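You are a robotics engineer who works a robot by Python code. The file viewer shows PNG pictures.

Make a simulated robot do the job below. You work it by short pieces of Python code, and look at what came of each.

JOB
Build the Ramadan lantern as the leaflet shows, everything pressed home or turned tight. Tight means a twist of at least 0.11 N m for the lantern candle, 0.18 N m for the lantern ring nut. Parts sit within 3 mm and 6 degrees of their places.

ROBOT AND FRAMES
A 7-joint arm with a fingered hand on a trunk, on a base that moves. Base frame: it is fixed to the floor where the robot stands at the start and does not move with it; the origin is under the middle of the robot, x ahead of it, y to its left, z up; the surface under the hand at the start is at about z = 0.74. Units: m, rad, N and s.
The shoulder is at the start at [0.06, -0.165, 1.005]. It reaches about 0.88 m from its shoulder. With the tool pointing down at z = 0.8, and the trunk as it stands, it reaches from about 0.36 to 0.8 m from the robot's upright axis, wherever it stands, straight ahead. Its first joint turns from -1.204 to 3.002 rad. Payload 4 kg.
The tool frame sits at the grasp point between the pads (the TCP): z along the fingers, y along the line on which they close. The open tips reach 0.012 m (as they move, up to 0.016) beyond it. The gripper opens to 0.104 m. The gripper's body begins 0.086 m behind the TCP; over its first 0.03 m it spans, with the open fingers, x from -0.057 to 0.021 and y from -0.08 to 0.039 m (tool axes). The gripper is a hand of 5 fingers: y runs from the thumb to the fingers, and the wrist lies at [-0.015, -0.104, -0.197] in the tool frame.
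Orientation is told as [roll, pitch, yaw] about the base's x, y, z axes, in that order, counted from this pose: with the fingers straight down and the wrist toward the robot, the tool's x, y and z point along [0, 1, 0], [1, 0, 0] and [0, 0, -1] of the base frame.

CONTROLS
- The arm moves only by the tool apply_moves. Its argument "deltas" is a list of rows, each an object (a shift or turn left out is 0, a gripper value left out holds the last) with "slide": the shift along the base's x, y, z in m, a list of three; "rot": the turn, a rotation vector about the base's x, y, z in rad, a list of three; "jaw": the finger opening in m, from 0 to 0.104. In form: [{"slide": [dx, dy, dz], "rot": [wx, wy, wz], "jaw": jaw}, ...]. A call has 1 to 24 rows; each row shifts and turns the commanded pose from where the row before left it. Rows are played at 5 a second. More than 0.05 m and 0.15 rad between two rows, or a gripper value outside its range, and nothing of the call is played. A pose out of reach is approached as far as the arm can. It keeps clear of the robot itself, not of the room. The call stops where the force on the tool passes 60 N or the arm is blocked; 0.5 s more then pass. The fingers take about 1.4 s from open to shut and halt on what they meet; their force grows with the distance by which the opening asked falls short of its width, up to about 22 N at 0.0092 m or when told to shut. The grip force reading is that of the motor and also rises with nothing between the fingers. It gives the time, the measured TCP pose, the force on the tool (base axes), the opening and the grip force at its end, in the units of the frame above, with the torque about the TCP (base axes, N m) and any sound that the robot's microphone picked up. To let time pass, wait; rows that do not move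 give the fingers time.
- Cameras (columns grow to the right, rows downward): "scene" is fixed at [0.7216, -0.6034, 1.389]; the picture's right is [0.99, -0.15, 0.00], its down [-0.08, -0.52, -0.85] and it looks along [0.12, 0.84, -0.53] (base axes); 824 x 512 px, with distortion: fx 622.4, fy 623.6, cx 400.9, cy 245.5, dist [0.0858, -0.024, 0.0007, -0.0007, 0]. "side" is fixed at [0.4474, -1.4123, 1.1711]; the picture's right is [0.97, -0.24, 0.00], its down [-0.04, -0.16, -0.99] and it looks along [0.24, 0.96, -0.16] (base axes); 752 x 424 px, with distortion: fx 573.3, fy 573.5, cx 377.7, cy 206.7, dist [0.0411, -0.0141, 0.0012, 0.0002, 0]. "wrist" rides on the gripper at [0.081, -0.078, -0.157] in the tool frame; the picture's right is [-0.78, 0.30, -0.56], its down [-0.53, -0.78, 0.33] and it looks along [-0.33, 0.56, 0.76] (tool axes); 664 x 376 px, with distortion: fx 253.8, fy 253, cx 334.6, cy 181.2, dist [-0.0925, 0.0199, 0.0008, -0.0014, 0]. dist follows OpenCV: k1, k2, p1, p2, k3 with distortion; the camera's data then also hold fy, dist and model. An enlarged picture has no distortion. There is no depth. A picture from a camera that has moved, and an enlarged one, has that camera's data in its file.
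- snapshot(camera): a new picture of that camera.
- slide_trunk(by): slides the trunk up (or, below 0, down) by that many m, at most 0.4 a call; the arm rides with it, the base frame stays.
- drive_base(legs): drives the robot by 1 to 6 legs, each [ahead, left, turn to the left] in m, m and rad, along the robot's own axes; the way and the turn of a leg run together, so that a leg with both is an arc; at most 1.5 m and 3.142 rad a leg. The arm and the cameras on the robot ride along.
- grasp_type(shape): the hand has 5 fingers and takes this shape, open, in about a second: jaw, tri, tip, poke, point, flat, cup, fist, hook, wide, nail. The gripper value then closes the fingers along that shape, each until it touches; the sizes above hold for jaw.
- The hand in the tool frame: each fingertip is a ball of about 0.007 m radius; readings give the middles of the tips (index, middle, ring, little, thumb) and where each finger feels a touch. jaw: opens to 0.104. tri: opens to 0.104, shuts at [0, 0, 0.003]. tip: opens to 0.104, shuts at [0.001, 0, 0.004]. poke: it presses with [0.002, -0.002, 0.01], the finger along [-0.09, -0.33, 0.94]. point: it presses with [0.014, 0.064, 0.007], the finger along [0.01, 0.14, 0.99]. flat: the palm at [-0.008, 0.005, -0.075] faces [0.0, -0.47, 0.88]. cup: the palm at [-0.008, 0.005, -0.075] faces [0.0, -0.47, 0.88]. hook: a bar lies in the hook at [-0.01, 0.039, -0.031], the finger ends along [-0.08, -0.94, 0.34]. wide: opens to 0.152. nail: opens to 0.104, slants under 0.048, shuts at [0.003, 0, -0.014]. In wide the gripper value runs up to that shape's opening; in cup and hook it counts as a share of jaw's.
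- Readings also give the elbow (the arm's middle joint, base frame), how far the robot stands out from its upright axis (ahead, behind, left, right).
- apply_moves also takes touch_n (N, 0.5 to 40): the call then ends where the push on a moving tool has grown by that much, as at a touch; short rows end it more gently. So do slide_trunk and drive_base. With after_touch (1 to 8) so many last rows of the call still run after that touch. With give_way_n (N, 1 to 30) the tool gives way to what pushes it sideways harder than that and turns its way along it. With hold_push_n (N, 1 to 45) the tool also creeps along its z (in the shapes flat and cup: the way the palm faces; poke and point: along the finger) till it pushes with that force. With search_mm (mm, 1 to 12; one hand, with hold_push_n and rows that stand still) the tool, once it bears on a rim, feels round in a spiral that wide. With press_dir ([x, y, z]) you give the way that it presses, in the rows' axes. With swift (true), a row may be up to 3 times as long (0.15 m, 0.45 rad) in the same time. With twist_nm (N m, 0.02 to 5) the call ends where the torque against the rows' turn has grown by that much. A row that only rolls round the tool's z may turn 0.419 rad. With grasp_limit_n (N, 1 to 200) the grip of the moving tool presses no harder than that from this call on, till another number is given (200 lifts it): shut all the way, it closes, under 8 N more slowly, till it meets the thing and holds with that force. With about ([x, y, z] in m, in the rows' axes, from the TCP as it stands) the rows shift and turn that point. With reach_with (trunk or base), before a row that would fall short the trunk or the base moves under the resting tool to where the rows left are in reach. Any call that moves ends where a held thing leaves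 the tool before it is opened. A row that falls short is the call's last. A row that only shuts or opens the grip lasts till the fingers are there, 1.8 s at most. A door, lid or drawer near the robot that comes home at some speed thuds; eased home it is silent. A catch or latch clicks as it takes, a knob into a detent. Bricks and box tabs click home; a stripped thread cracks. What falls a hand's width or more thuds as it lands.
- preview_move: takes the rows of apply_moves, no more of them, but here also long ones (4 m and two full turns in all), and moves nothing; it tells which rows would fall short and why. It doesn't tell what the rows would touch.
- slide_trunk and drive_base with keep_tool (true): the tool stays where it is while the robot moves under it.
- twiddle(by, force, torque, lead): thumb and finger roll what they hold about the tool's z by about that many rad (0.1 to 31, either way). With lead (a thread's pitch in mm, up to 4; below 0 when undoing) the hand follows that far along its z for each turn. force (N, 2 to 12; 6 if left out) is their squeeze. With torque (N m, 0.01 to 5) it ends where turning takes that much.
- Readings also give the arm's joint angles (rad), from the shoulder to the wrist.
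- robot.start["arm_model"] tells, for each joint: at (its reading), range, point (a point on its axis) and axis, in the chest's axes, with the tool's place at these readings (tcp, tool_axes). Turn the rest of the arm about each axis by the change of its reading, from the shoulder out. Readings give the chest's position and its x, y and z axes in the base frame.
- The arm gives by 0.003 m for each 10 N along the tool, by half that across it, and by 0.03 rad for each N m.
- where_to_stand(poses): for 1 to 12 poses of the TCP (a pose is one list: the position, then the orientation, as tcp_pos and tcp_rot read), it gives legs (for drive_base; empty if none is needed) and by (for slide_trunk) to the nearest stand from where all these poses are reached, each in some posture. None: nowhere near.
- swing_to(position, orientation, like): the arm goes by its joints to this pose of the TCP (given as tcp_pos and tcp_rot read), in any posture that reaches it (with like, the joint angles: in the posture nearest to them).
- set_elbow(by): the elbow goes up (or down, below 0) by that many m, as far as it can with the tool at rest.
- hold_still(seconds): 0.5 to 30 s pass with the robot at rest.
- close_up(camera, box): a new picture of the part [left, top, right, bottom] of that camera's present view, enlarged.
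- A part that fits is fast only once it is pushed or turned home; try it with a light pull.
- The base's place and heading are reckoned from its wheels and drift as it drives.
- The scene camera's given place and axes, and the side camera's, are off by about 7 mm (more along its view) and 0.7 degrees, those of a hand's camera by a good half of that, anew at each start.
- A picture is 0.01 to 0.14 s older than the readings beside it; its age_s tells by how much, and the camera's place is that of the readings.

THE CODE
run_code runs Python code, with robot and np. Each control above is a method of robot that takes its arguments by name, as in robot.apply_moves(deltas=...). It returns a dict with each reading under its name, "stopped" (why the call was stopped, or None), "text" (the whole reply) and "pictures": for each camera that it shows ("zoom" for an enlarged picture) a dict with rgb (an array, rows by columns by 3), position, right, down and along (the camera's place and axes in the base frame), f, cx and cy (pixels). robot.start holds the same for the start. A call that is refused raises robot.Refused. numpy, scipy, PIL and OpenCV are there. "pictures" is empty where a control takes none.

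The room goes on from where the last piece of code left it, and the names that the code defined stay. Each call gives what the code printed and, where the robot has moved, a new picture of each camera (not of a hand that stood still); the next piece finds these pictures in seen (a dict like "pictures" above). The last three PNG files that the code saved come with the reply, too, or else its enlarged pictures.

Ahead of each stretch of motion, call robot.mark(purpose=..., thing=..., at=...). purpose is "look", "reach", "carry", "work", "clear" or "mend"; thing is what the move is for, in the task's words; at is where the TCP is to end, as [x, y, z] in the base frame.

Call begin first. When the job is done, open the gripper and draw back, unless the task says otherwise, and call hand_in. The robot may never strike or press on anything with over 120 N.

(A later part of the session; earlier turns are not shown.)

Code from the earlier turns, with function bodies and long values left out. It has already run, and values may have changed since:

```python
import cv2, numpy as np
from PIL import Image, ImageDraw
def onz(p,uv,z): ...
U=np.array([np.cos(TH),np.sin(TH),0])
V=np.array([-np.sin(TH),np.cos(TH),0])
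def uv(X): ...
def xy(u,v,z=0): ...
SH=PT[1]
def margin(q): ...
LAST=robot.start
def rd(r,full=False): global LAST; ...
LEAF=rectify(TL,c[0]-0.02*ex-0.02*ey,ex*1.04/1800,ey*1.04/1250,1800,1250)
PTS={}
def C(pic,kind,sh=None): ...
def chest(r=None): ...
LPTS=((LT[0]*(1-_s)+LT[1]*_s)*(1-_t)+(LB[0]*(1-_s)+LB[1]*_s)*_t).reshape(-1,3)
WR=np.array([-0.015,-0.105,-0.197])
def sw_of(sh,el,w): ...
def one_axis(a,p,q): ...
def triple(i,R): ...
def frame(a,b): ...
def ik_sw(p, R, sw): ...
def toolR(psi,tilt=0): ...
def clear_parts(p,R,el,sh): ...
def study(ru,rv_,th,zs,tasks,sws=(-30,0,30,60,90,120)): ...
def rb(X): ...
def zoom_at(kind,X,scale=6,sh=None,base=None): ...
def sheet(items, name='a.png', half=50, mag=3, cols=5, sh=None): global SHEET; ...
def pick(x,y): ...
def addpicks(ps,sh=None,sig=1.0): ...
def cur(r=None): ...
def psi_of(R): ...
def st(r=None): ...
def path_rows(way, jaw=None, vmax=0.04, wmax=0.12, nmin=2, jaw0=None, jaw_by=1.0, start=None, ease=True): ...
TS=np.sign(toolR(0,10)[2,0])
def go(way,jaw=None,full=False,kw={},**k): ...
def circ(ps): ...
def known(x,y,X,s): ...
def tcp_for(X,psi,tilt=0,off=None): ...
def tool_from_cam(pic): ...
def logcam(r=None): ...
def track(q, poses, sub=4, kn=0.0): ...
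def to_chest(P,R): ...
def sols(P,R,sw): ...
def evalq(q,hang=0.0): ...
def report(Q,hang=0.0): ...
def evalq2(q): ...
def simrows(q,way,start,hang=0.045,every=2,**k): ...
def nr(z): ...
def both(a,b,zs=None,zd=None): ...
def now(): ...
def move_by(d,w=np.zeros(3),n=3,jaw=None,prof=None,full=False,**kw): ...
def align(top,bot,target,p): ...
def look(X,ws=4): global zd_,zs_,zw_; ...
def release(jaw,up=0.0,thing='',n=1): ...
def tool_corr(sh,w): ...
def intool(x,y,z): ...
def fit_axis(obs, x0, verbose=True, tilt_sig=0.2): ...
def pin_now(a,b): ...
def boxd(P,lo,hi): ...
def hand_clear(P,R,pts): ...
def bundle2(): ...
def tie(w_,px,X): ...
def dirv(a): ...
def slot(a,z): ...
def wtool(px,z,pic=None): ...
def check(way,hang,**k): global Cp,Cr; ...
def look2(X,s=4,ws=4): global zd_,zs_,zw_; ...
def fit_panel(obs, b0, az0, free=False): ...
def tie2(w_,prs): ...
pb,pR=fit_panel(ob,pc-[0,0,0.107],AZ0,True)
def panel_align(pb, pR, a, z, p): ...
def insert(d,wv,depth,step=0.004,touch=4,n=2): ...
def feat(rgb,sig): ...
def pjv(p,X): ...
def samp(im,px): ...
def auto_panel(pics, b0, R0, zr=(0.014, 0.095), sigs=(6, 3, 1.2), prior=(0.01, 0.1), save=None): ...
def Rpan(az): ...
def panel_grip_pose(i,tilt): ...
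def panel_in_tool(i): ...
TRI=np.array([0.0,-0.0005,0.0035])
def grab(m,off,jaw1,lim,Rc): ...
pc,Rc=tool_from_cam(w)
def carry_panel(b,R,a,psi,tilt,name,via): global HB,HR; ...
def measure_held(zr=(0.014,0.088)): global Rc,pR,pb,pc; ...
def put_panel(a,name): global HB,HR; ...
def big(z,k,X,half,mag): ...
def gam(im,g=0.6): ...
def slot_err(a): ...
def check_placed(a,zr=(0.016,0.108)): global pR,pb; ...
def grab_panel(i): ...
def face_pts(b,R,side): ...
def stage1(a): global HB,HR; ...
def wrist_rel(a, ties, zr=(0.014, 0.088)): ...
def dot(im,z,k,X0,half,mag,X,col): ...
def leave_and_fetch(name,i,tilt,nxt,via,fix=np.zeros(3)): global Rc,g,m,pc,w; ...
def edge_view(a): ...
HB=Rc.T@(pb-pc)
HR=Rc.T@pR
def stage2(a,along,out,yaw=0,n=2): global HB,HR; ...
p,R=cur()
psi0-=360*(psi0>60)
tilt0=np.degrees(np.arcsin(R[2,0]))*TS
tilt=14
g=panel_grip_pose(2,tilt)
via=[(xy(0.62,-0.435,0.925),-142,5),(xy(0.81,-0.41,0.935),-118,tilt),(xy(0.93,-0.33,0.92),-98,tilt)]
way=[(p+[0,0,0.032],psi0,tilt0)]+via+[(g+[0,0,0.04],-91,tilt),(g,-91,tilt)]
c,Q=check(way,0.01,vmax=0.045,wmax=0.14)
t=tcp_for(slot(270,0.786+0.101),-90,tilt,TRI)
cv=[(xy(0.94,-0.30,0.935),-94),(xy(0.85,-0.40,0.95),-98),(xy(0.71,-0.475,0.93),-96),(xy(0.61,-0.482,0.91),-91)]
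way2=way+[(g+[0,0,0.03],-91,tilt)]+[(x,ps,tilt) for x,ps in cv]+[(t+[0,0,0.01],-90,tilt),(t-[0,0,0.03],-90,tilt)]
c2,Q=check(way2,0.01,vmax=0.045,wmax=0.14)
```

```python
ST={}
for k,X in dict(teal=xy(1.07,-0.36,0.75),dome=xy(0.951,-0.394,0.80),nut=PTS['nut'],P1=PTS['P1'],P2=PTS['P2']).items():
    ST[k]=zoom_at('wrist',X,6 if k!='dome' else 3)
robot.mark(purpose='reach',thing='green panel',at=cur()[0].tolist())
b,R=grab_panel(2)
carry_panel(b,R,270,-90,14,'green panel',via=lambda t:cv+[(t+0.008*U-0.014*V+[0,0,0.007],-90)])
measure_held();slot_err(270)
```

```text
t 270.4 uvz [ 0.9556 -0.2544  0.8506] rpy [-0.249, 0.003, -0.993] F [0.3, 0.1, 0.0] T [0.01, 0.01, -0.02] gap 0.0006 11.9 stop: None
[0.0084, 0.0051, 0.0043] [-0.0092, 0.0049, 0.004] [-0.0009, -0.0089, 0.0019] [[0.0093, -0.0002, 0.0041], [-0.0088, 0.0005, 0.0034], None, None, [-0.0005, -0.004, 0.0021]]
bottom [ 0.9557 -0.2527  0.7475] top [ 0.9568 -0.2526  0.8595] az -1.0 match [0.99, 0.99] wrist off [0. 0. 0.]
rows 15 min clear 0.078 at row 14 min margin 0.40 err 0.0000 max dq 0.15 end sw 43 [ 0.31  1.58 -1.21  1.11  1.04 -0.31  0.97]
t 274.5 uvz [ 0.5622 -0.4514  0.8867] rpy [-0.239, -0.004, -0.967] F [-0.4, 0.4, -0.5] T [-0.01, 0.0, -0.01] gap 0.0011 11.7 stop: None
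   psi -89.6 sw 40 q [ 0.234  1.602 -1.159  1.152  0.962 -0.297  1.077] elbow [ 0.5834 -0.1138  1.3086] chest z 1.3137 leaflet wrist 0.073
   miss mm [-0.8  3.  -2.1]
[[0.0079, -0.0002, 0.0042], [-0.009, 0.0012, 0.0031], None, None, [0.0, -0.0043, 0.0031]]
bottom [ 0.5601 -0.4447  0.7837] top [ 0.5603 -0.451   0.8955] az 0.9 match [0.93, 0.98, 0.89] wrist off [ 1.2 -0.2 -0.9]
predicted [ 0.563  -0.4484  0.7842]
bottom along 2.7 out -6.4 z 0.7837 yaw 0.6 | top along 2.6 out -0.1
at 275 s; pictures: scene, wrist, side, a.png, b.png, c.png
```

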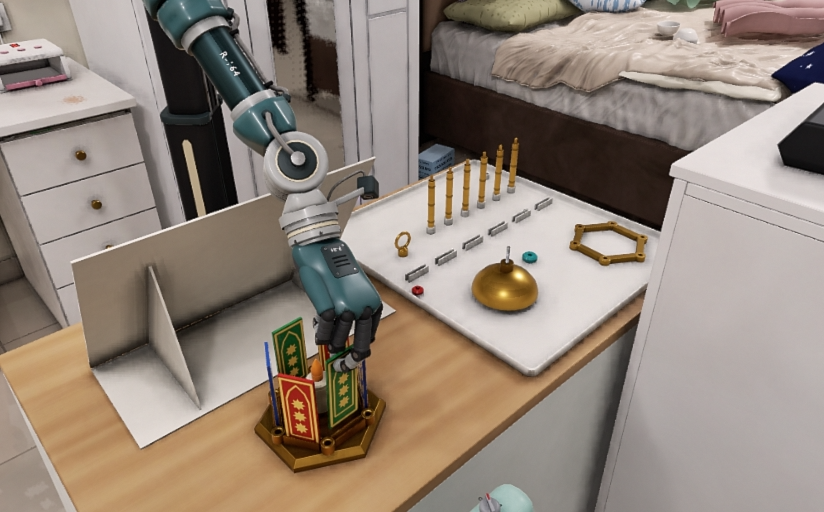

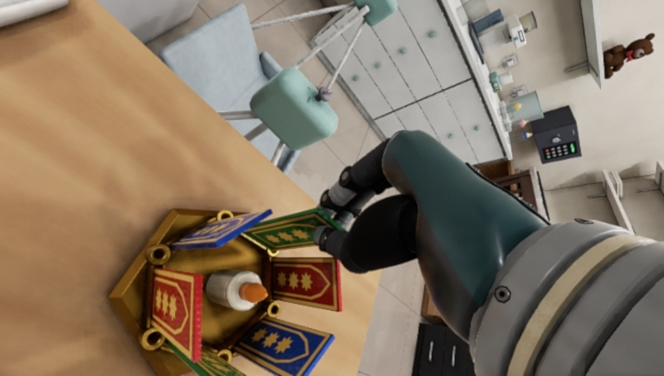

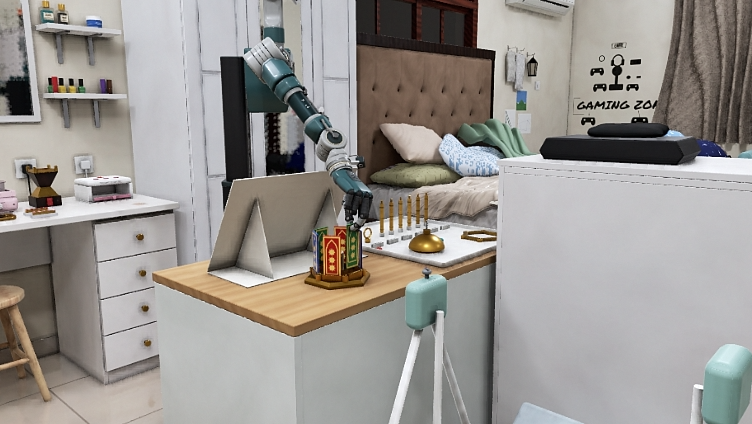

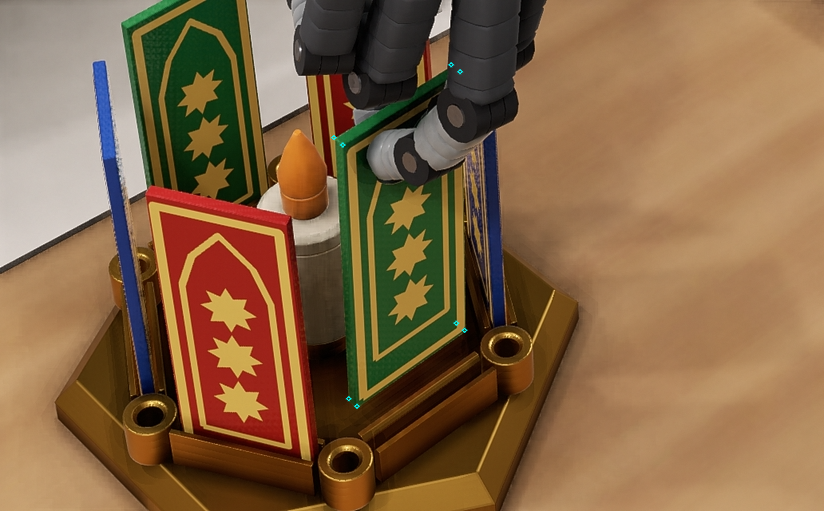

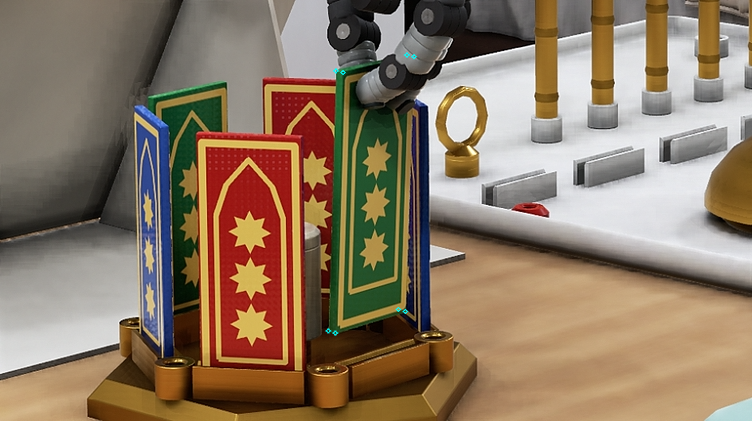

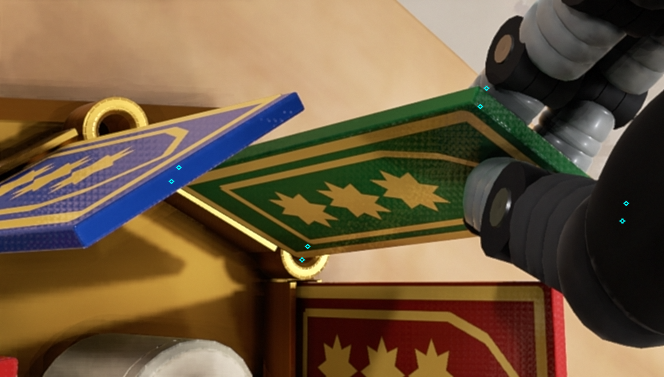

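```python
stage1(270)
```

```text
[ 0.0026 -0.0006 -0.0089] [-2.6374 -1.872  -0.5692]
t 276.1 uvz [ 0.5666 -0.4523  0.879 ] rpy [-0.243, -0.057, -0.971] F [-0.3, -0.8, -0.4] T [-0.03, 0.03, -0.05] gap 0.0011 12.0 stop: None
bottom [ 0.563  -0.4508  0.7756] top [ 0.5638 -0.4509  0.8876] az 0.6 match [0.95, 0.98, 0.8] wrist off [ 0.2 -1.1 -0.5]
predicted [ 0.5618 -0.4521  0.7753]
bottom along -0.1 out -0.3 z 0.7756 yaw 0.3 | top along -0.9 out -0.2
at 276 s; pictures: scene, wrist, side, a.png, b.png, c.png
```

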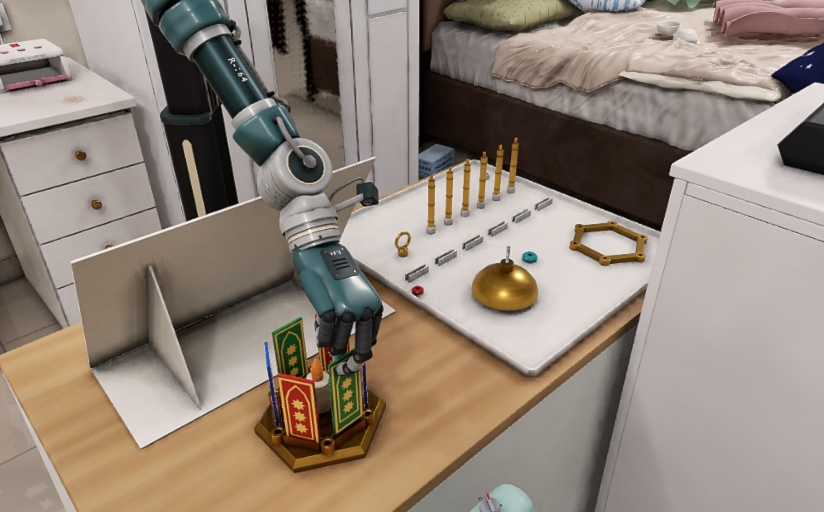

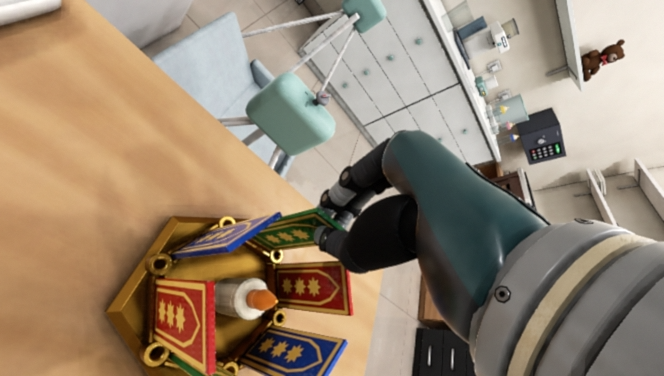

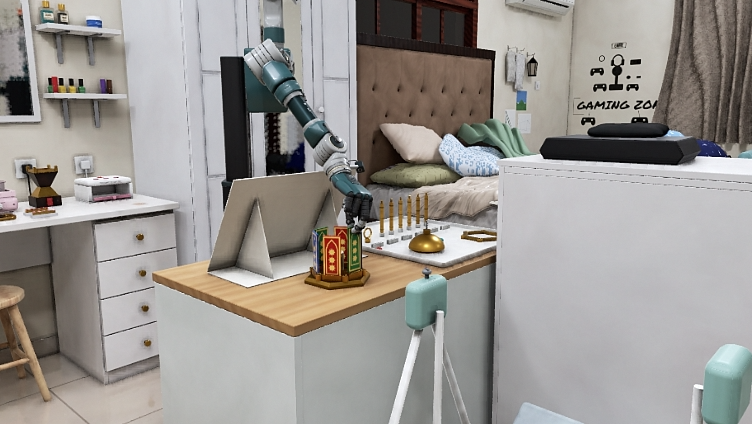

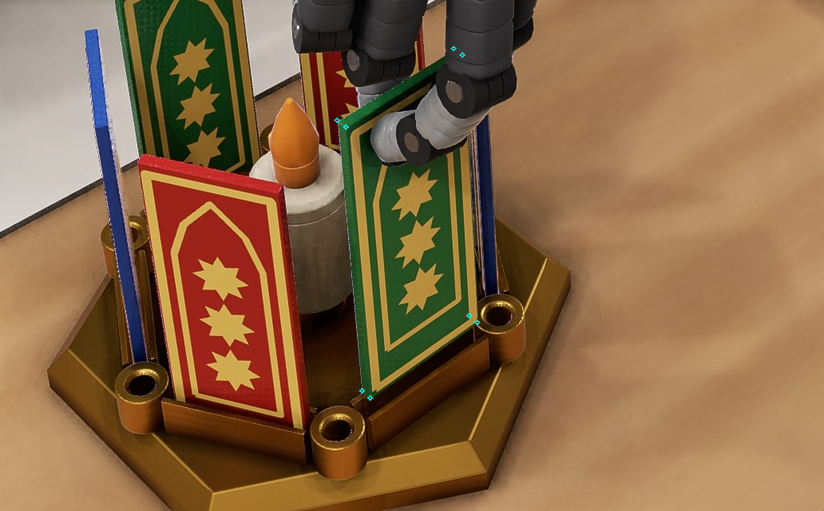

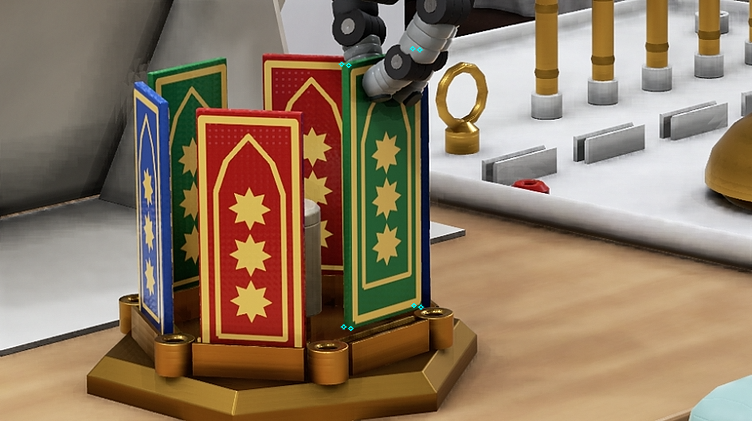

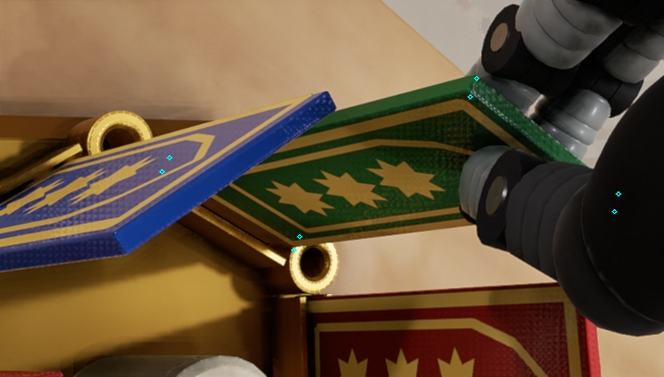

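```python
stage2(270,0.1,-0.3,n=1)
```

```text
t 278.6 uvz [ 0.5649 -0.4535  0.8617] rpy [-0.243, -0.057, -0.971] F [-0.1, 0.0, 0.2] T [-0.01, 0.02, -0.03] gap 0.0012 11.5 stop: stopped in row 10: the force on the tool changed by as much as was asked; the commanded pose now lies on the row's line, as far along as the tool got
[]
bottom [ 0.5642 -0.4506  0.7571] top [ 0.564  -0.4525  0.8691] az 0.8 match [0.94, 0.99, 0.68] wrist off [-0.1 -0.9 -2.1]
predicted [ 0.5644 -0.4511  0.7568]
bottom along -1.3 out -0.5 z 0.7571 yaw 0.5 | top along -1.1 out 1.4
at 279 s; pictures: scene, wrist, side, a.png, b.png, c.png
```

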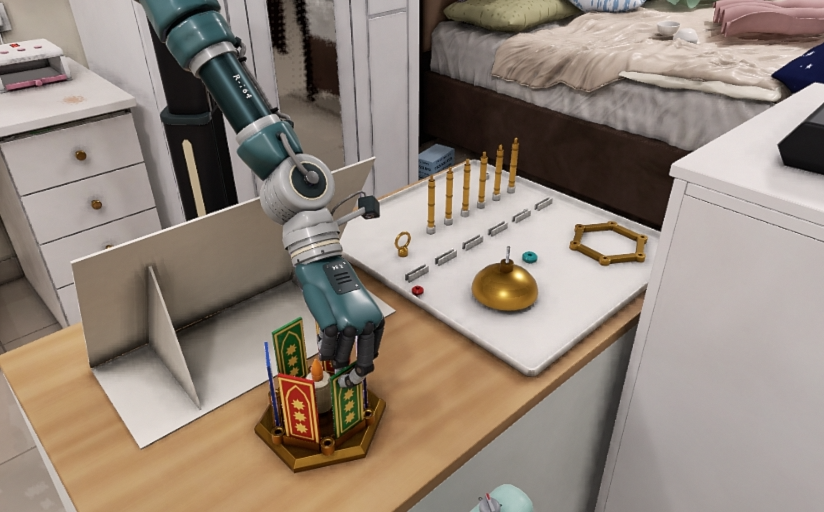

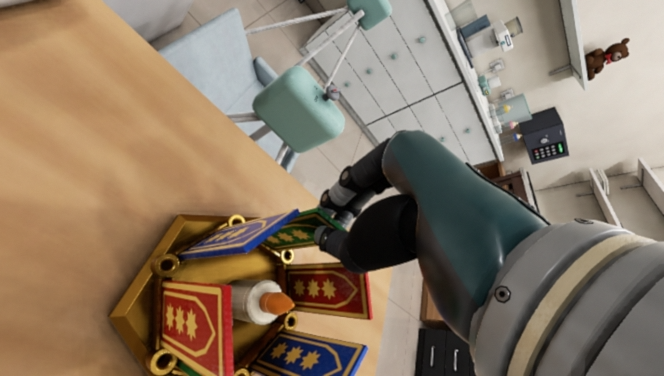

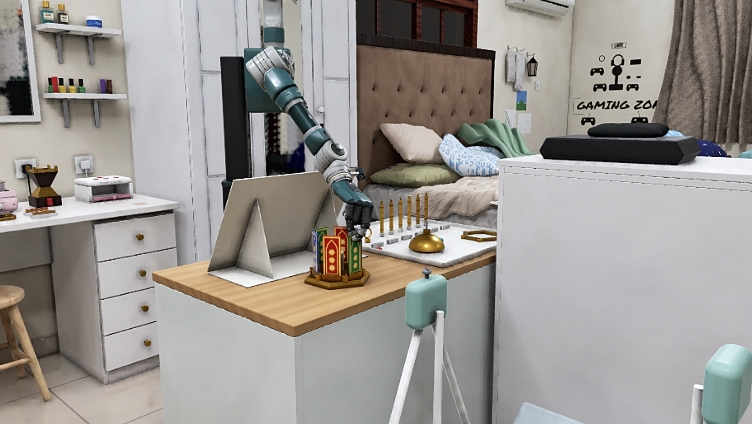

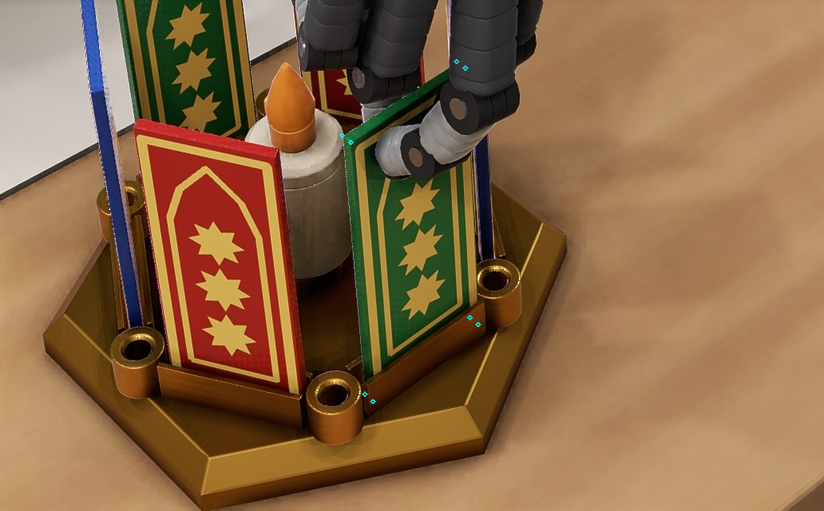

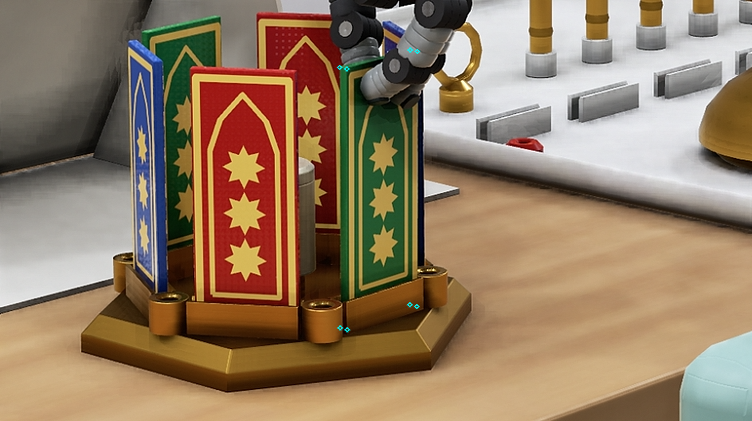

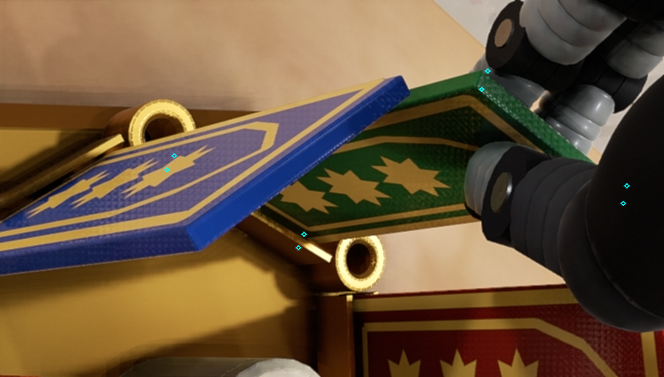

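```python
print(type(LEAF), getattr(LEAF,'shape',None) or getattr(LEAF,'size',None))
im=LEAF if isinstance(LEAF,np.ndarray) else np.array(LEAF)
Image.fromarray(im).save('a.png')
z=zoom_at('scene',(PTS['P2']+PTS['P3'])/2-[0,0,0.06],6);Image.fromarray(gam(z['rgb'])).resize((1648,1024),Image.LANCZOS).save('b.png')
Image.fromarray(np.vstack([ST['P1']['rgb'],ST['P2']['rgb']])).save('c.png')
for k in PTS: print(k,uv(PTS[k]))
```

```text
<class 'numpy.ndarray'> (1250, 1800, 3)
Ha [ 1.2196 -0.3672  0.7572]
Hb [ 1.2737 -0.4047  0.7572]
Hc [ 1.2685 -0.4707  0.7571]
Hd [ 1.2087 -0.4989  0.7571]
He [ 1.1544 -0.461   0.7571]
Hf [ 1.16   -0.395   0.7571]
K0 [ 0.6288 -0.3934  0.7707]
K1 [ 0.5952 -0.3366  0.7707]
K2 [ 0.5294 -0.3367  0.7707]
K3 [ 0.4964 -0.3942  0.7706]
K4 [ 0.5297 -0.4513  0.7707]
K5 [ 0.596  -0.4509  0.7706]
KC [ 0.5628 -0.3938  0.7804]
P1 [ 1.0084 -0.1655  0.8725]
P2 [ 1.0586 -0.166   0.8724]
P3 [ 1.1096 -0.1664  0.8724]
P4 [ 1.1594 -0.1673  0.8725]
P5 [ 1.2086 -0.1684  0.8725]
P6 [ 1.2584 -0.169   0.8726]
cpin [ 1.2808 -0.303   0.8011]
flame [ 0.8766 -0.1193  0.7784]
rod [ 0.9521 -0.3935  0.8404]
bat [ 1.2698 -0.084   0.7965]
nut [ 0.9113 -0.1851  0.75  ]
at 279 s; pictures: a.png, b.png, c.png
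```

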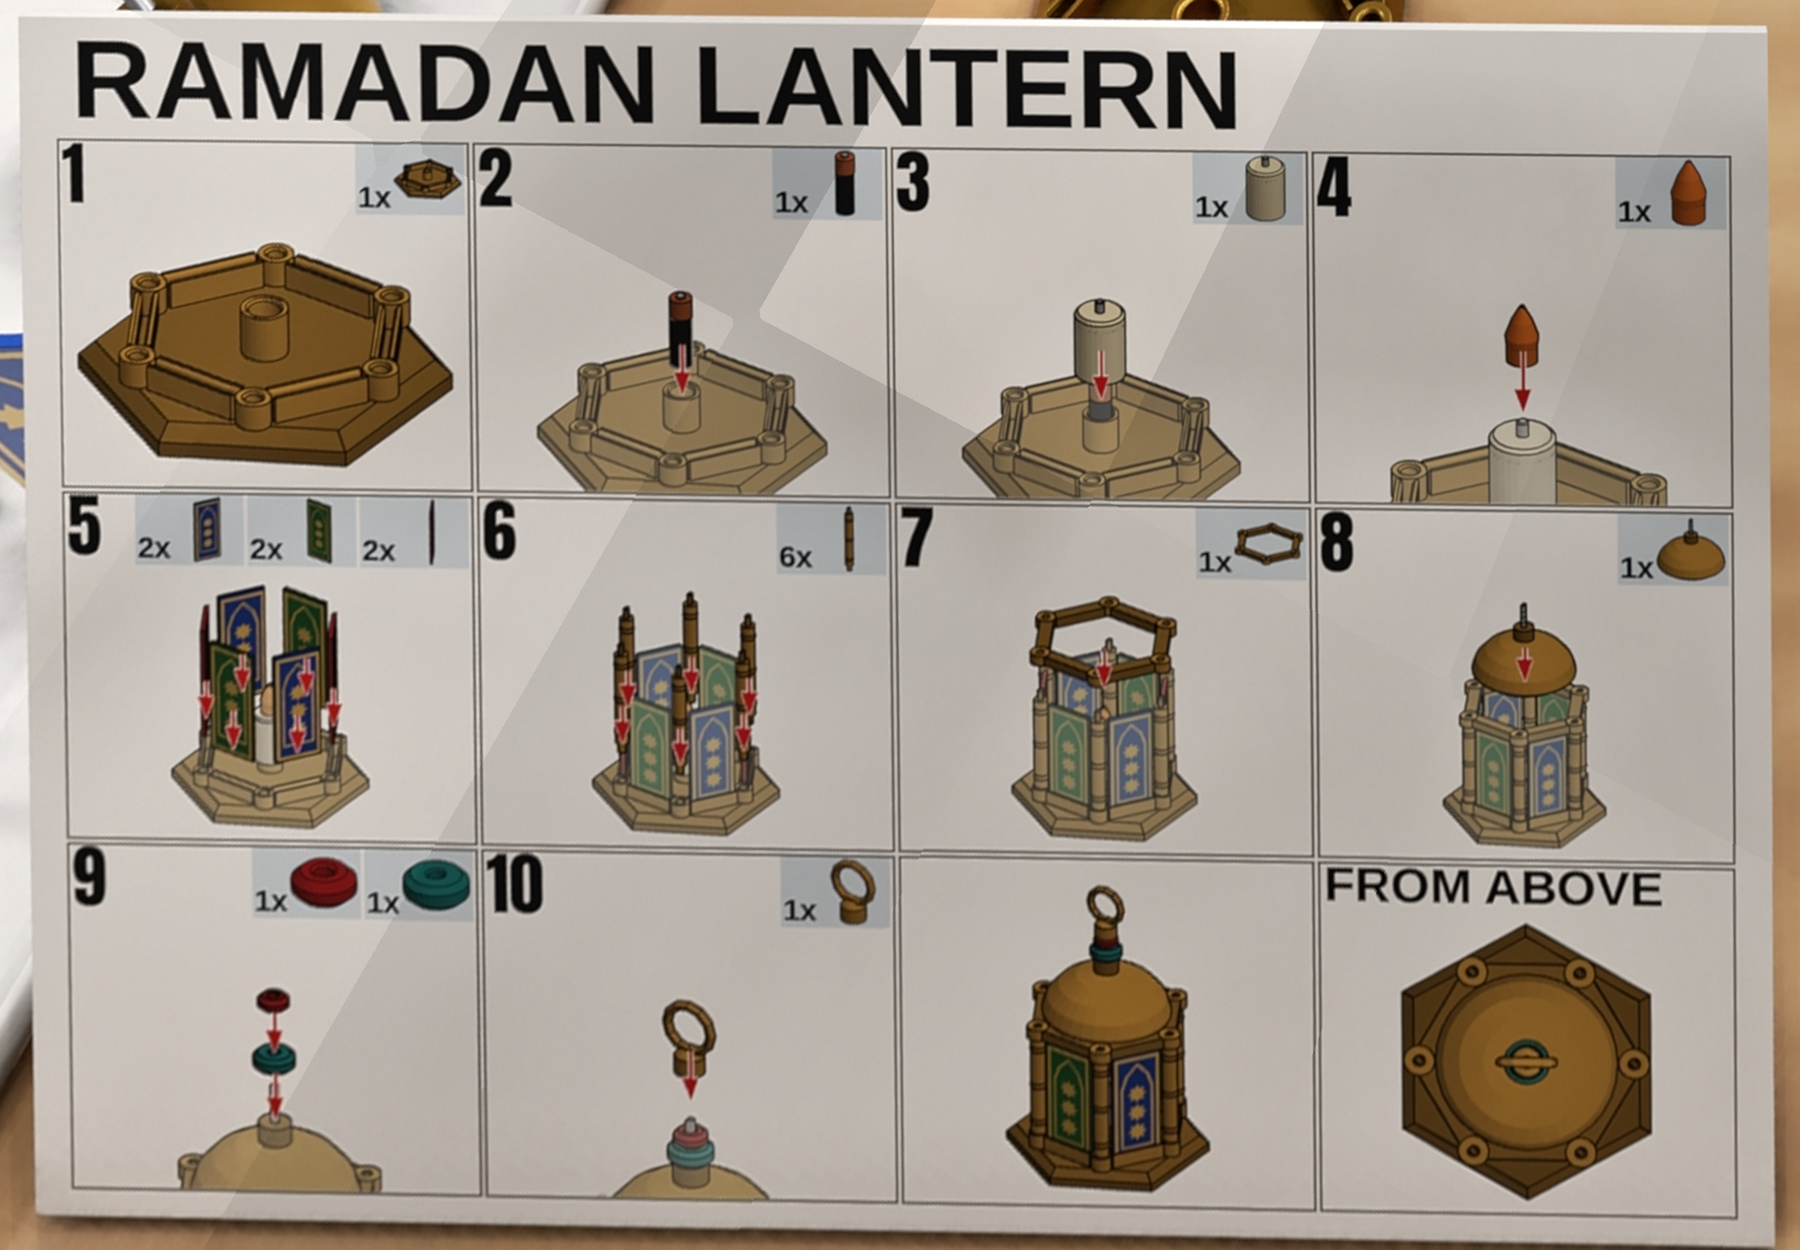

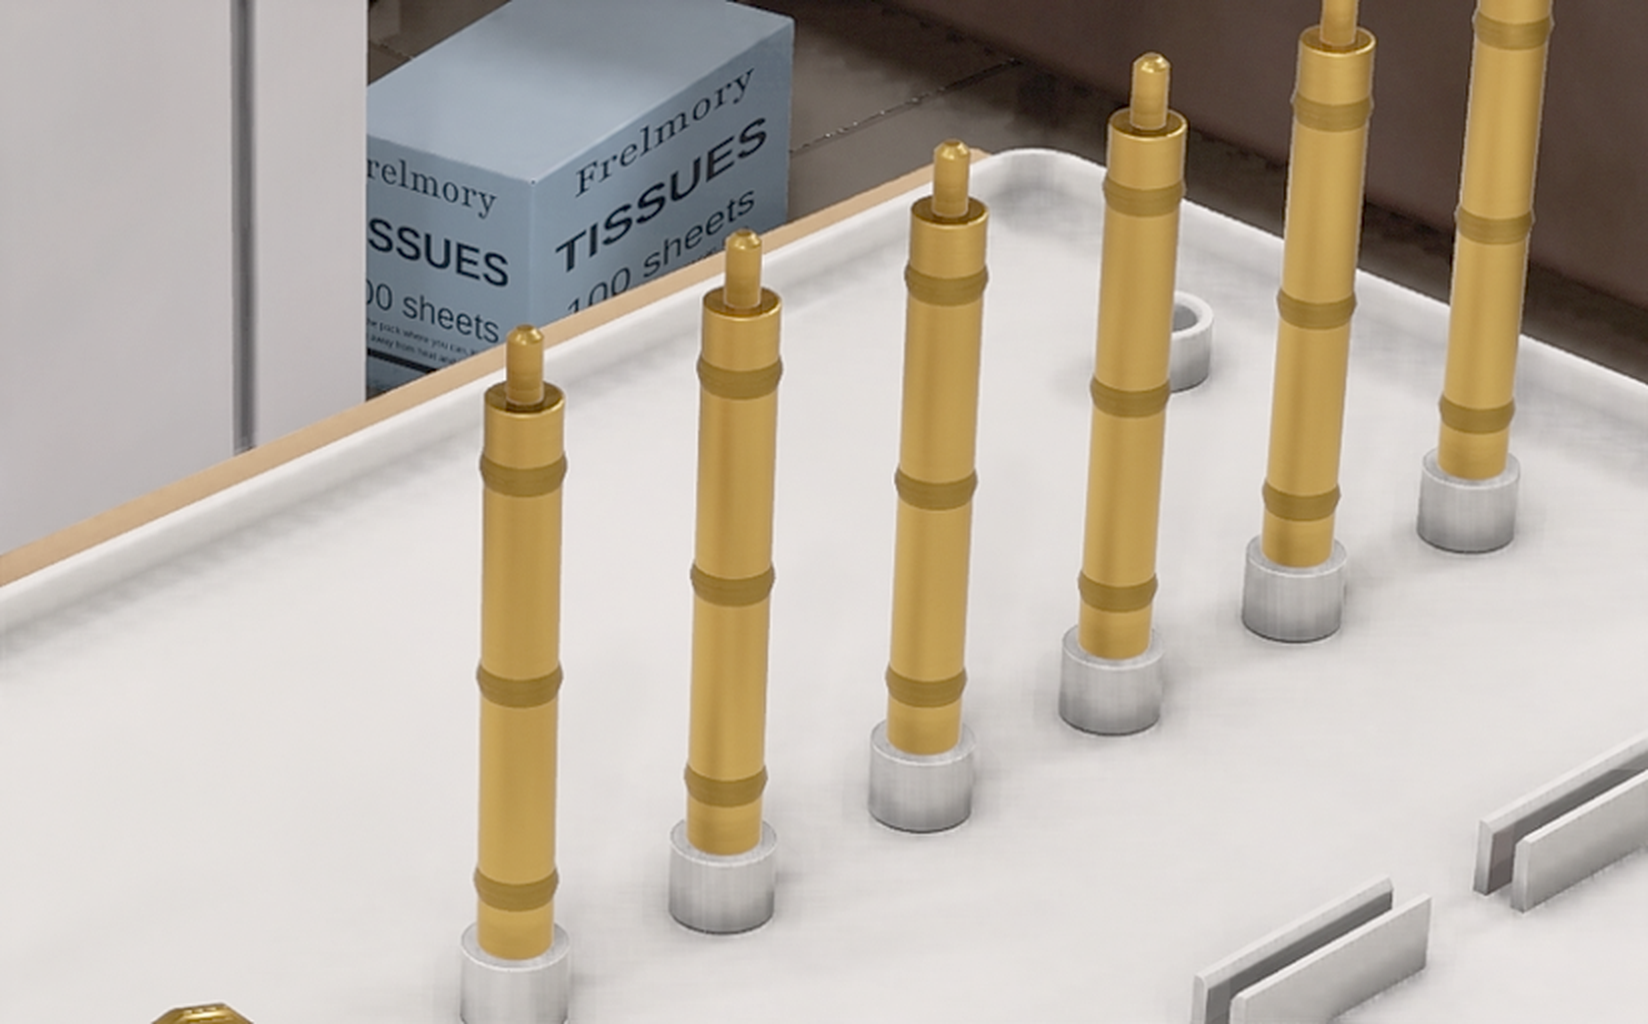

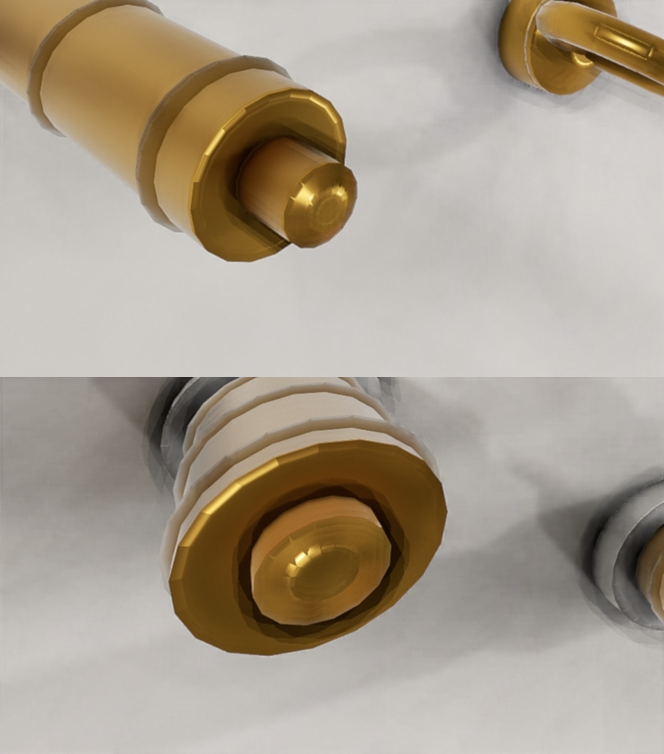

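```python
print(np.array([uv(x) for x in LPTS])[::max(1,len(LPTS)//12)])
```

```text
[[ 0.3778 -0.2256  1.0037]
 [ 0.4103 -0.1336  0.8292]
 [ 0.4469 -0.1923  0.9338]
 [ 0.4796 -0.0998  0.7594]
 [ 0.5162 -0.1587  0.864 ]
 [ 0.5526 -0.218   0.9685]
 [ 0.5855 -0.1248  0.7942]
 [ 0.6219 -0.1842  0.8987]
 [ 0.6582 -0.244   1.0031]
 [ 0.6913 -0.15    0.829 ]
 [ 0.7275 -0.21    0.9333]
 [ 0.7608 -0.1155  0.7594]
 [ 0.797  -0.1756  0.8637]]
at 279 s; pictures: none, as the robot has not moved
```

```python
sp=C(robot.snapshot(camera='scene')['pictures']['scene'],'scene')
for px in[(200,407),(346,316),(141,446),(396,311)]: print(px,uv(onz(sp,px,0.742)))
Cp,Cr=chest()
def evalway(way,**k):
    global Cp,Cr
    Cp,Cr=chest();rows,poses=path_rows(way,**k);Q=track(np.array(LAST['joint angles']),[to_chest(*p) for p in poses])
    e=evalq(Q[-1]);cl=min(min(clear_parts(e[0],e[1],e[2],Cp+Cr@SH).values()),hand_clear(e[0],e[1],LPTS))
    w=e[0]+e[1]@WR
    return cl,margin(Q[-1]),np.linalg.norm(e[0]-poses[-1][0]),np.linalg.norm(w-(Cp+Cr@SH)),Q[-1]
for k in range(6):
    for psi in(-120,-150,-180):
        s=''
        for tilt in(0,10):
            t=tcp_for(PTS['K%d'%k]+[0,0,0.11],psi,tilt)
            cl,mg,er,ds,q=evalway([(xy(0.6,-0.44,0.96),-130,tilt),(t+[0,0,0.05],psi,tilt),(t,psi,tilt)],vmax=0.045,wmax=0.14)
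            s+=' | tilt %d cl %.3f mg %.2f err %.3f reach %.3f q6 %.2f'%(tilt,cl,mg,er,ds,q[5])
        print('K%d'%k,psi,s)
for k in range(1,7):
    s=''
    for psi in(-120,-150,-180):
        t=tcp_for(PTS['P%d'%k]-[0,0,0.004],psi,0)
        cl,mg,er,ds,q=evalway([(xy(0.6,-0.44,0.96),-130,0),(xy(0.85,-0.38,0.96),psi,0),(t+[0,0,0.05],psi,0),(t,psi,0)],vmax=0.045,wmax=0.14)
        s+=' | psi %d mg %.2f err %.3f reach %.3f'%(psi,mg,er,ds)
    print('P%d'%k,s)
```

```text
(200, 407) [ 0.4565 -0.2602  0.742 ]
(346, 316) [ 0.7231 -0.2473  0.742 ]
(141, 446) [ 0.3721 -0.2674  0.742 ]
(396, 311) [ 0.7907 -0.2955  0.742 ]
K0 -120  | tilt 0 cl 0.035 mg 0.91 err 0.000 reach 0.511 q6 -0.65 | tilt 10 cl 0.044 mg 0.98 err 0.000 reach 0.519 q6 -0.87
K0 -150  | tilt 0 cl 0.054 mg 0.89 err 0.000 reach 0.529 q6 -1.07 | tilt 10 cl 0.075 mg 0.74 err 0.000 reach 0.553 q6 -1.26
K0 -180  | tilt 0 cl 0.088 mg 0.58 err 0.000 reach 0.570 q6 -1.42 | tilt 10 cl 0.107 mg 0.44 err 0.000 reach 0.602 q6 -1.57
K1 -120  | tilt 0 cl 0.000 mg 0.75 err 0.000 reach 0.475 q6 -0.59 | tilt 10 cl 0.009 mg 0.84 err 0.000 reach 0.479 q6 -0.78
K1 -150  | tilt 0 cl 0.005 mg 0.68 err 0.000 reach 0.488 q6 -0.94 | tilt 10 cl 0.021 mg 0.88 err 0.000 reach 0.509 q6 -1.13
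K1 -180  | tilt 0 cl 0.034 mg 0.54 err 0.000 reach 0.526 q6 -1.27 | tilt 10 cl 0.054 mg 0.59 err 0.000 reach 0.557 q6 -1.42
K2 -120  | tilt 0 cl 0.004 mg 0.70 err 0.000 reach 0.503 q6 -0.41 | tilt 10 cl 0.014 mg 0.80 err 0.000 reach 0.503 q6 -0.58
K2 -150  | tilt 0 cl 0.009 mg 0.72 err 0.000 reach 0.510 q6 -0.74 | tilt 10 cl 0.026 mg 0.89 err 0.000 reach 0.528 q6 -0.93
K2 -180  | tilt 0 cl 0.038 mg 0.64 err 0.000 reach 0.543 q6 -1.09 | tilt 10 cl 0.058 mg 0.75 err 0.000 reach 0.573 q6 -1.26
K3 -120  | tilt 0 cl 0.040 mg 0.87 err 0.000 reach 0.563 q6 -0.25 | tilt 10 cl 0.050 mg 0.90 err 0.000 reach 0.563 q6 -0.48
K3 -150  | tilt 0 cl 0.060 mg 0.93 err 0.000 reach 0.569 q6 -0.69 | tilt 10 cl 0.083 mg 1.02 err 0.000 reach 0.588 q6 -0.91
K3 -180  | tilt 0 cl 0.098 mg 0.89 err 0.000 reach 0.603 q6 -1.11 | tilt 10 cl 0.112 mg 0.66 err 0.000 reach 0.634 q6 -1.31
K4 -120  | tilt 0 cl 0.080 mg 1.00 err 0.000 reach 0.594 q6 -0.39 | tilt 10 cl 0.093 mg 0.97 err 0.000 reach 0.597 q6 -0.62
K4 -150  | tilt 0 cl 0.106 mg 0.91 err 0.000 reach 0.605 q6 -0.86 | tilt 10 cl 0.112 mg 0.73 err 0.000 reach 0.626 q6 -1.07
K4 -180  | tilt 0 cl 0.105 mg 0.56 err 0.000 reach 0.643 q6 -1.25 | tilt 10 cl 0.101 mg 0.30 err 0.016 reach 0.657 q6 -1.41
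K5 -120  | tilt 0 cl 0.076 mg 1.01 err 0.000 reach 0.570 q6 -0.56 | tilt 10 cl 0.089 mg 1.08 err 0.000 reach 0.577 q6 -0.80
K5 -150  | tilt 0 cl 0.102 mg 0.99 err 0.000 reach 0.587 q6 -1.02 | tilt 10 cl 0.110 mg 0.79 err 0.000 reach 0.610 q6 -1.22
K5 -180  | tilt 0 cl 0.103 mg 0.62 err 0.000 reach 0.628 q6 -1.38 | tilt 10 cl 0.103 mg 0.21 err 0.000 reach 0.660 q6 -1.41
P1  | psi -120 mg 0.09 err 0.000 reach 0.398 | psi -150 mg 0.10 err 0.000 reach 0.442 | psi -180 mg 0.00 err 0.029 reach 0.483
P2  | psi -120 mg 0.09 err 0.000 reach 0.430 | psi -150 mg 0.10 err 0.000 reach 0.476 | psi -180 mg 0.00 err 0.027 reach 0.516
P3  | psi -120 mg 0.09 err 0.000 reach 0.466 | psi -150 mg 0.10 err 0.000 reach 0.513 | psi -180 mg 0.00 err 0.021 reach 0.553
P4  | psi -120 mg 0.10 err 0.000 reach 0.504 | psi -150 mg 0.11 err 0.000 reach 0.552 | psi -180 mg 0.00 err 0.011 reach 0.592
P5  | psi -120 mg 0.12 err 0.000 reach 0.543 | psi -150 mg 0.13 err 0.000 reach 0.592 | psi -180 mg 0.01 err 0.000 reach 0.631
P6  | psi -120 mg 0.17 err 0.000 reach 0.584 | psi -150 mg 0.18 err 0.000 reach 0.633 | psi -180 mg 0.00 err 0.009 reach 0.661
at 279 s; pictures: none, as the robot has not moved
```

```python
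print([j['range'] for j in robot.start['arm_model']['joints']] if 'joints' in robot.start['arm_model'] else robot.start['arm_model'].keys())
for k in (1,2,3,6):
  for psi in(-80,-95,-110):
    s=''
    for tilt in(-8,0,8):
        t=tcp_for(PTS['P%d'%k]-[0,0,0.004],psi,tilt)
        cl,mg,er,ds,q=evalway([(xy(0.66,-0.45,0.94),-105,tilt),(xy(0.85,-0.39,0.95),-105,tilt),(t+[0,0,0.05],psi,tilt),(t,psi,tilt)],vmax=0.045,wmax=0.14)
        s+=' | tilt %d mg %.2f cl %.3f %s'%(tilt,mg,cl,q[[3,5]].round(2))
    print('P%d'%k,psi,s)
```

```text
dict_keys(['at', 'range', 'point', 'axis', 'slides', 'tcp', 'tool_axes'])
P1 -80  | tilt -8 mg 0.37 cl 0.135 [ 2.14 -1.27] | tilt 0 mg 0.39 cl 0.120 [ 2.12 -1.45] | tilt 8 mg 0.40 cl 0.108 [ 2.08 -1.61]
P1 -95  | tilt -8 mg 0.39 cl 0.119 [ 2.12 -1.5 ] | tilt 0 mg 0.36 cl 0.107 [ 2.08 -1.65] | tilt 8 mg 0.22 cl 0.099 [ 2.02 -1.79]
P1 -110  | tilt -8 mg 0.30 cl 0.106 [ 2.08 -1.71] | tilt 0 mg 0.18 cl 0.099 [ 2.02 -1.83] | tilt 8 mg 0.09 cl 0.094 [ 1.94 -1.92]
P2 -80  | tilt -8 mg 0.46 cl 0.110 [ 2.06 -1.35] | tilt 0 mg 0.49 cl 0.101 [ 2.02 -1.51] | tilt 8 mg 0.35 cl 0.095 [ 1.97 -1.66]
P2 -95  | tilt -8 mg 0.44 cl 0.100 [ 2.03 -1.57] | tilt 0 mg 0.30 cl 0.094 [ 1.97 -1.71] | tilt 8 mg 0.18 cl 0.091 [ 1.9  -1.83]
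P2 -110  | tilt -8 mg 0.24 cl 0.094 [ 1.98 -1.76] | tilt 0 mg 0.14 cl 0.092 [ 1.9  -1.87] | tilt 8 mg 0.08 cl 0.092 [ 1.82 -1.93]
P3 -80  | tilt -8 mg 0.56 cl 0.096 [ 1.95 -1.4 ] | tilt 0 mg 0.45 cl 0.092 [ 1.91 -1.55] | tilt 8 mg 0.32 cl 0.090 [ 1.84 -1.68]
P3 -95  | tilt -8 mg 0.40 cl 0.091 [ 1.91 -1.61] | tilt 0 mg 0.27 cl 0.091 [ 1.84 -1.73] | tilt 8 mg 0.17 cl 0.093 [ 1.76 -1.84]
P3 -110  | tilt -8 mg 0.22 cl 0.091 [ 1.85 -1.79] | tilt 0 mg 0.12 cl 0.093 [ 1.76 -1.89] | tilt 8 mg 0.08 cl 0.102 [ 1.67 -1.92]
P6 -80  | tilt -8 mg 0.59 cl 0.120 [ 1.52 -1.41] | tilt 0 mg 0.48 cl 0.140 [ 1.43 -1.53] | tilt 8 mg 0.39 cl 0.164 [ 1.33 -1.62]
P6 -95  | tilt -8 mg 0.42 cl 0.141 [ 1.44 -1.58] | tilt 0 mg 0.34 cl 0.164 [ 1.33 -1.67] | tilt 8 mg 0.27 cl 0.191 [ 1.2  -1.74]
P6 -110  | tilt -8 mg 0.28 cl 0.167 [ 1.33 -1.73] | tilt 0 mg 0.22 cl 0.191 [ 1.2  -1.79] | tilt 8 mg 0.18 cl 0.220 [ 1.04 -1.83]
at 279 s; pictures: none, as the robot has not moved
```

```python
p,R=cur()
robot.mark(purpose='clear',thing='green panel',at=(p+[0,0,0.042]).tolist())
rd(robot.apply_moves(deltas=[{'slide':(-dirv(270)*0.0013).tolist()},{},{'jaw':0.008},{'jaw':0.022},{'slide':[0,0,0.02]},{'slide':[0,0,0.024]}]))
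r=rd(robot.grasp_type(shape='tip'));print(r['fingertips'])
ZP=0.8685
def post_grip(k,tilt,dz=0): return tcp_for(np.r_[PTS['P%d'%k][:2],ZP+dz],-90,tilt)
g=post_grip(1,0,0.002)
way=[(xy(0.68,-0.45,0.925),-100,8),(xy(0.86,-0.385,0.94),-100,4),(xy(0.985,-0.22,0.925),-92,0),(g+[0,0,0.025],-90,0),(g,-90,0)]
c,Q=check(way,0.01,vmax=0.045,wmax=0.14)
assert c>0.03
robot.mark(purpose='reach',thing='post',at=g.tolist())
r=go(way,jaw=0.02,jaw_by=0.7,vmax=0.045,wmax=0.14);w=logcam();pc,Rc=tool_from_cam(w);print(r['fingertips'])
X=np.r_[PTS['P1'][:2],ZP];print(Rc.T@(X-pc));look(X,6);check_placed(270)
```

```text
t 281.3 uvz [ 0.5659 -0.4523  0.9029] rpy [-0.243, -0.06, -0.973] F [0.0, 0.0, -0.2] T [0.0, 0.01, -0.02] gap 0.0218 0.1 stop: None
t 282.2 uvz [ 0.5658 -0.4523  0.9024] rpy [-0.243, -0.058, -0.972] F [0.1, 0.3, 0.2] T [0.01, 0.02, -0.03] gap 0.0941 0.0 stop: None
[[-0.0002, 0.0531, 0.0043], [-0.0089, -0.0036, -0.0425], [-0.0249, -0.0063, -0.0562], [-0.0356, -0.0081, -0.0627], [0.0005, -0.0577, 0.0017]]
rows 15 min clear 0.056 at row 7 min margin 0.35 err 0.0000 max dq 0.16 end sw 103 [ 0.42  0.99 -1.07  2.1   0.2  -1.59  1.86]
t 286.9 uvz [ 1.0068 -0.1656  0.8744] rpy [0.004, 0.001, -0.977] F [0.5, -0.3, -0.9] T [0.01, -0.01, -0.03] gap 0.0191 0.0 stop: None
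   psi -90.2 sw 103 q [ 0.414  1.002 -1.066  2.117  0.199 -1.593  1.866] elbow [ 0.6836 -0.1203  1.1346] chest z 1.3131 leaflet el 0.114
   miss mm [-1.1  0.2  0.9]
[[0.0002, 0.0174, 0.0042], [-0.0088, -0.0035, -0.0464], [-0.0245, -0.007, -0.0556], [-0.0369, -0.0083, -0.0621], [-0.0007, -0.0182, 0.0029]]
[ 0.0021 -0.0013  0.0066]
bottom [ 0.5642 -0.4506  0.7571] top [ 0.5641 -0.4509  0.8691] az -179.0 match [0.99, 0.99] wrist off [0. 0. 0.]
bottom along -1.4 out -0.4 z 0.7571 yaw 0.8 | top along -1.2 out -0.1
at 287 s; pictures: scene, wrist, side, a.png, b.png, c.png
```

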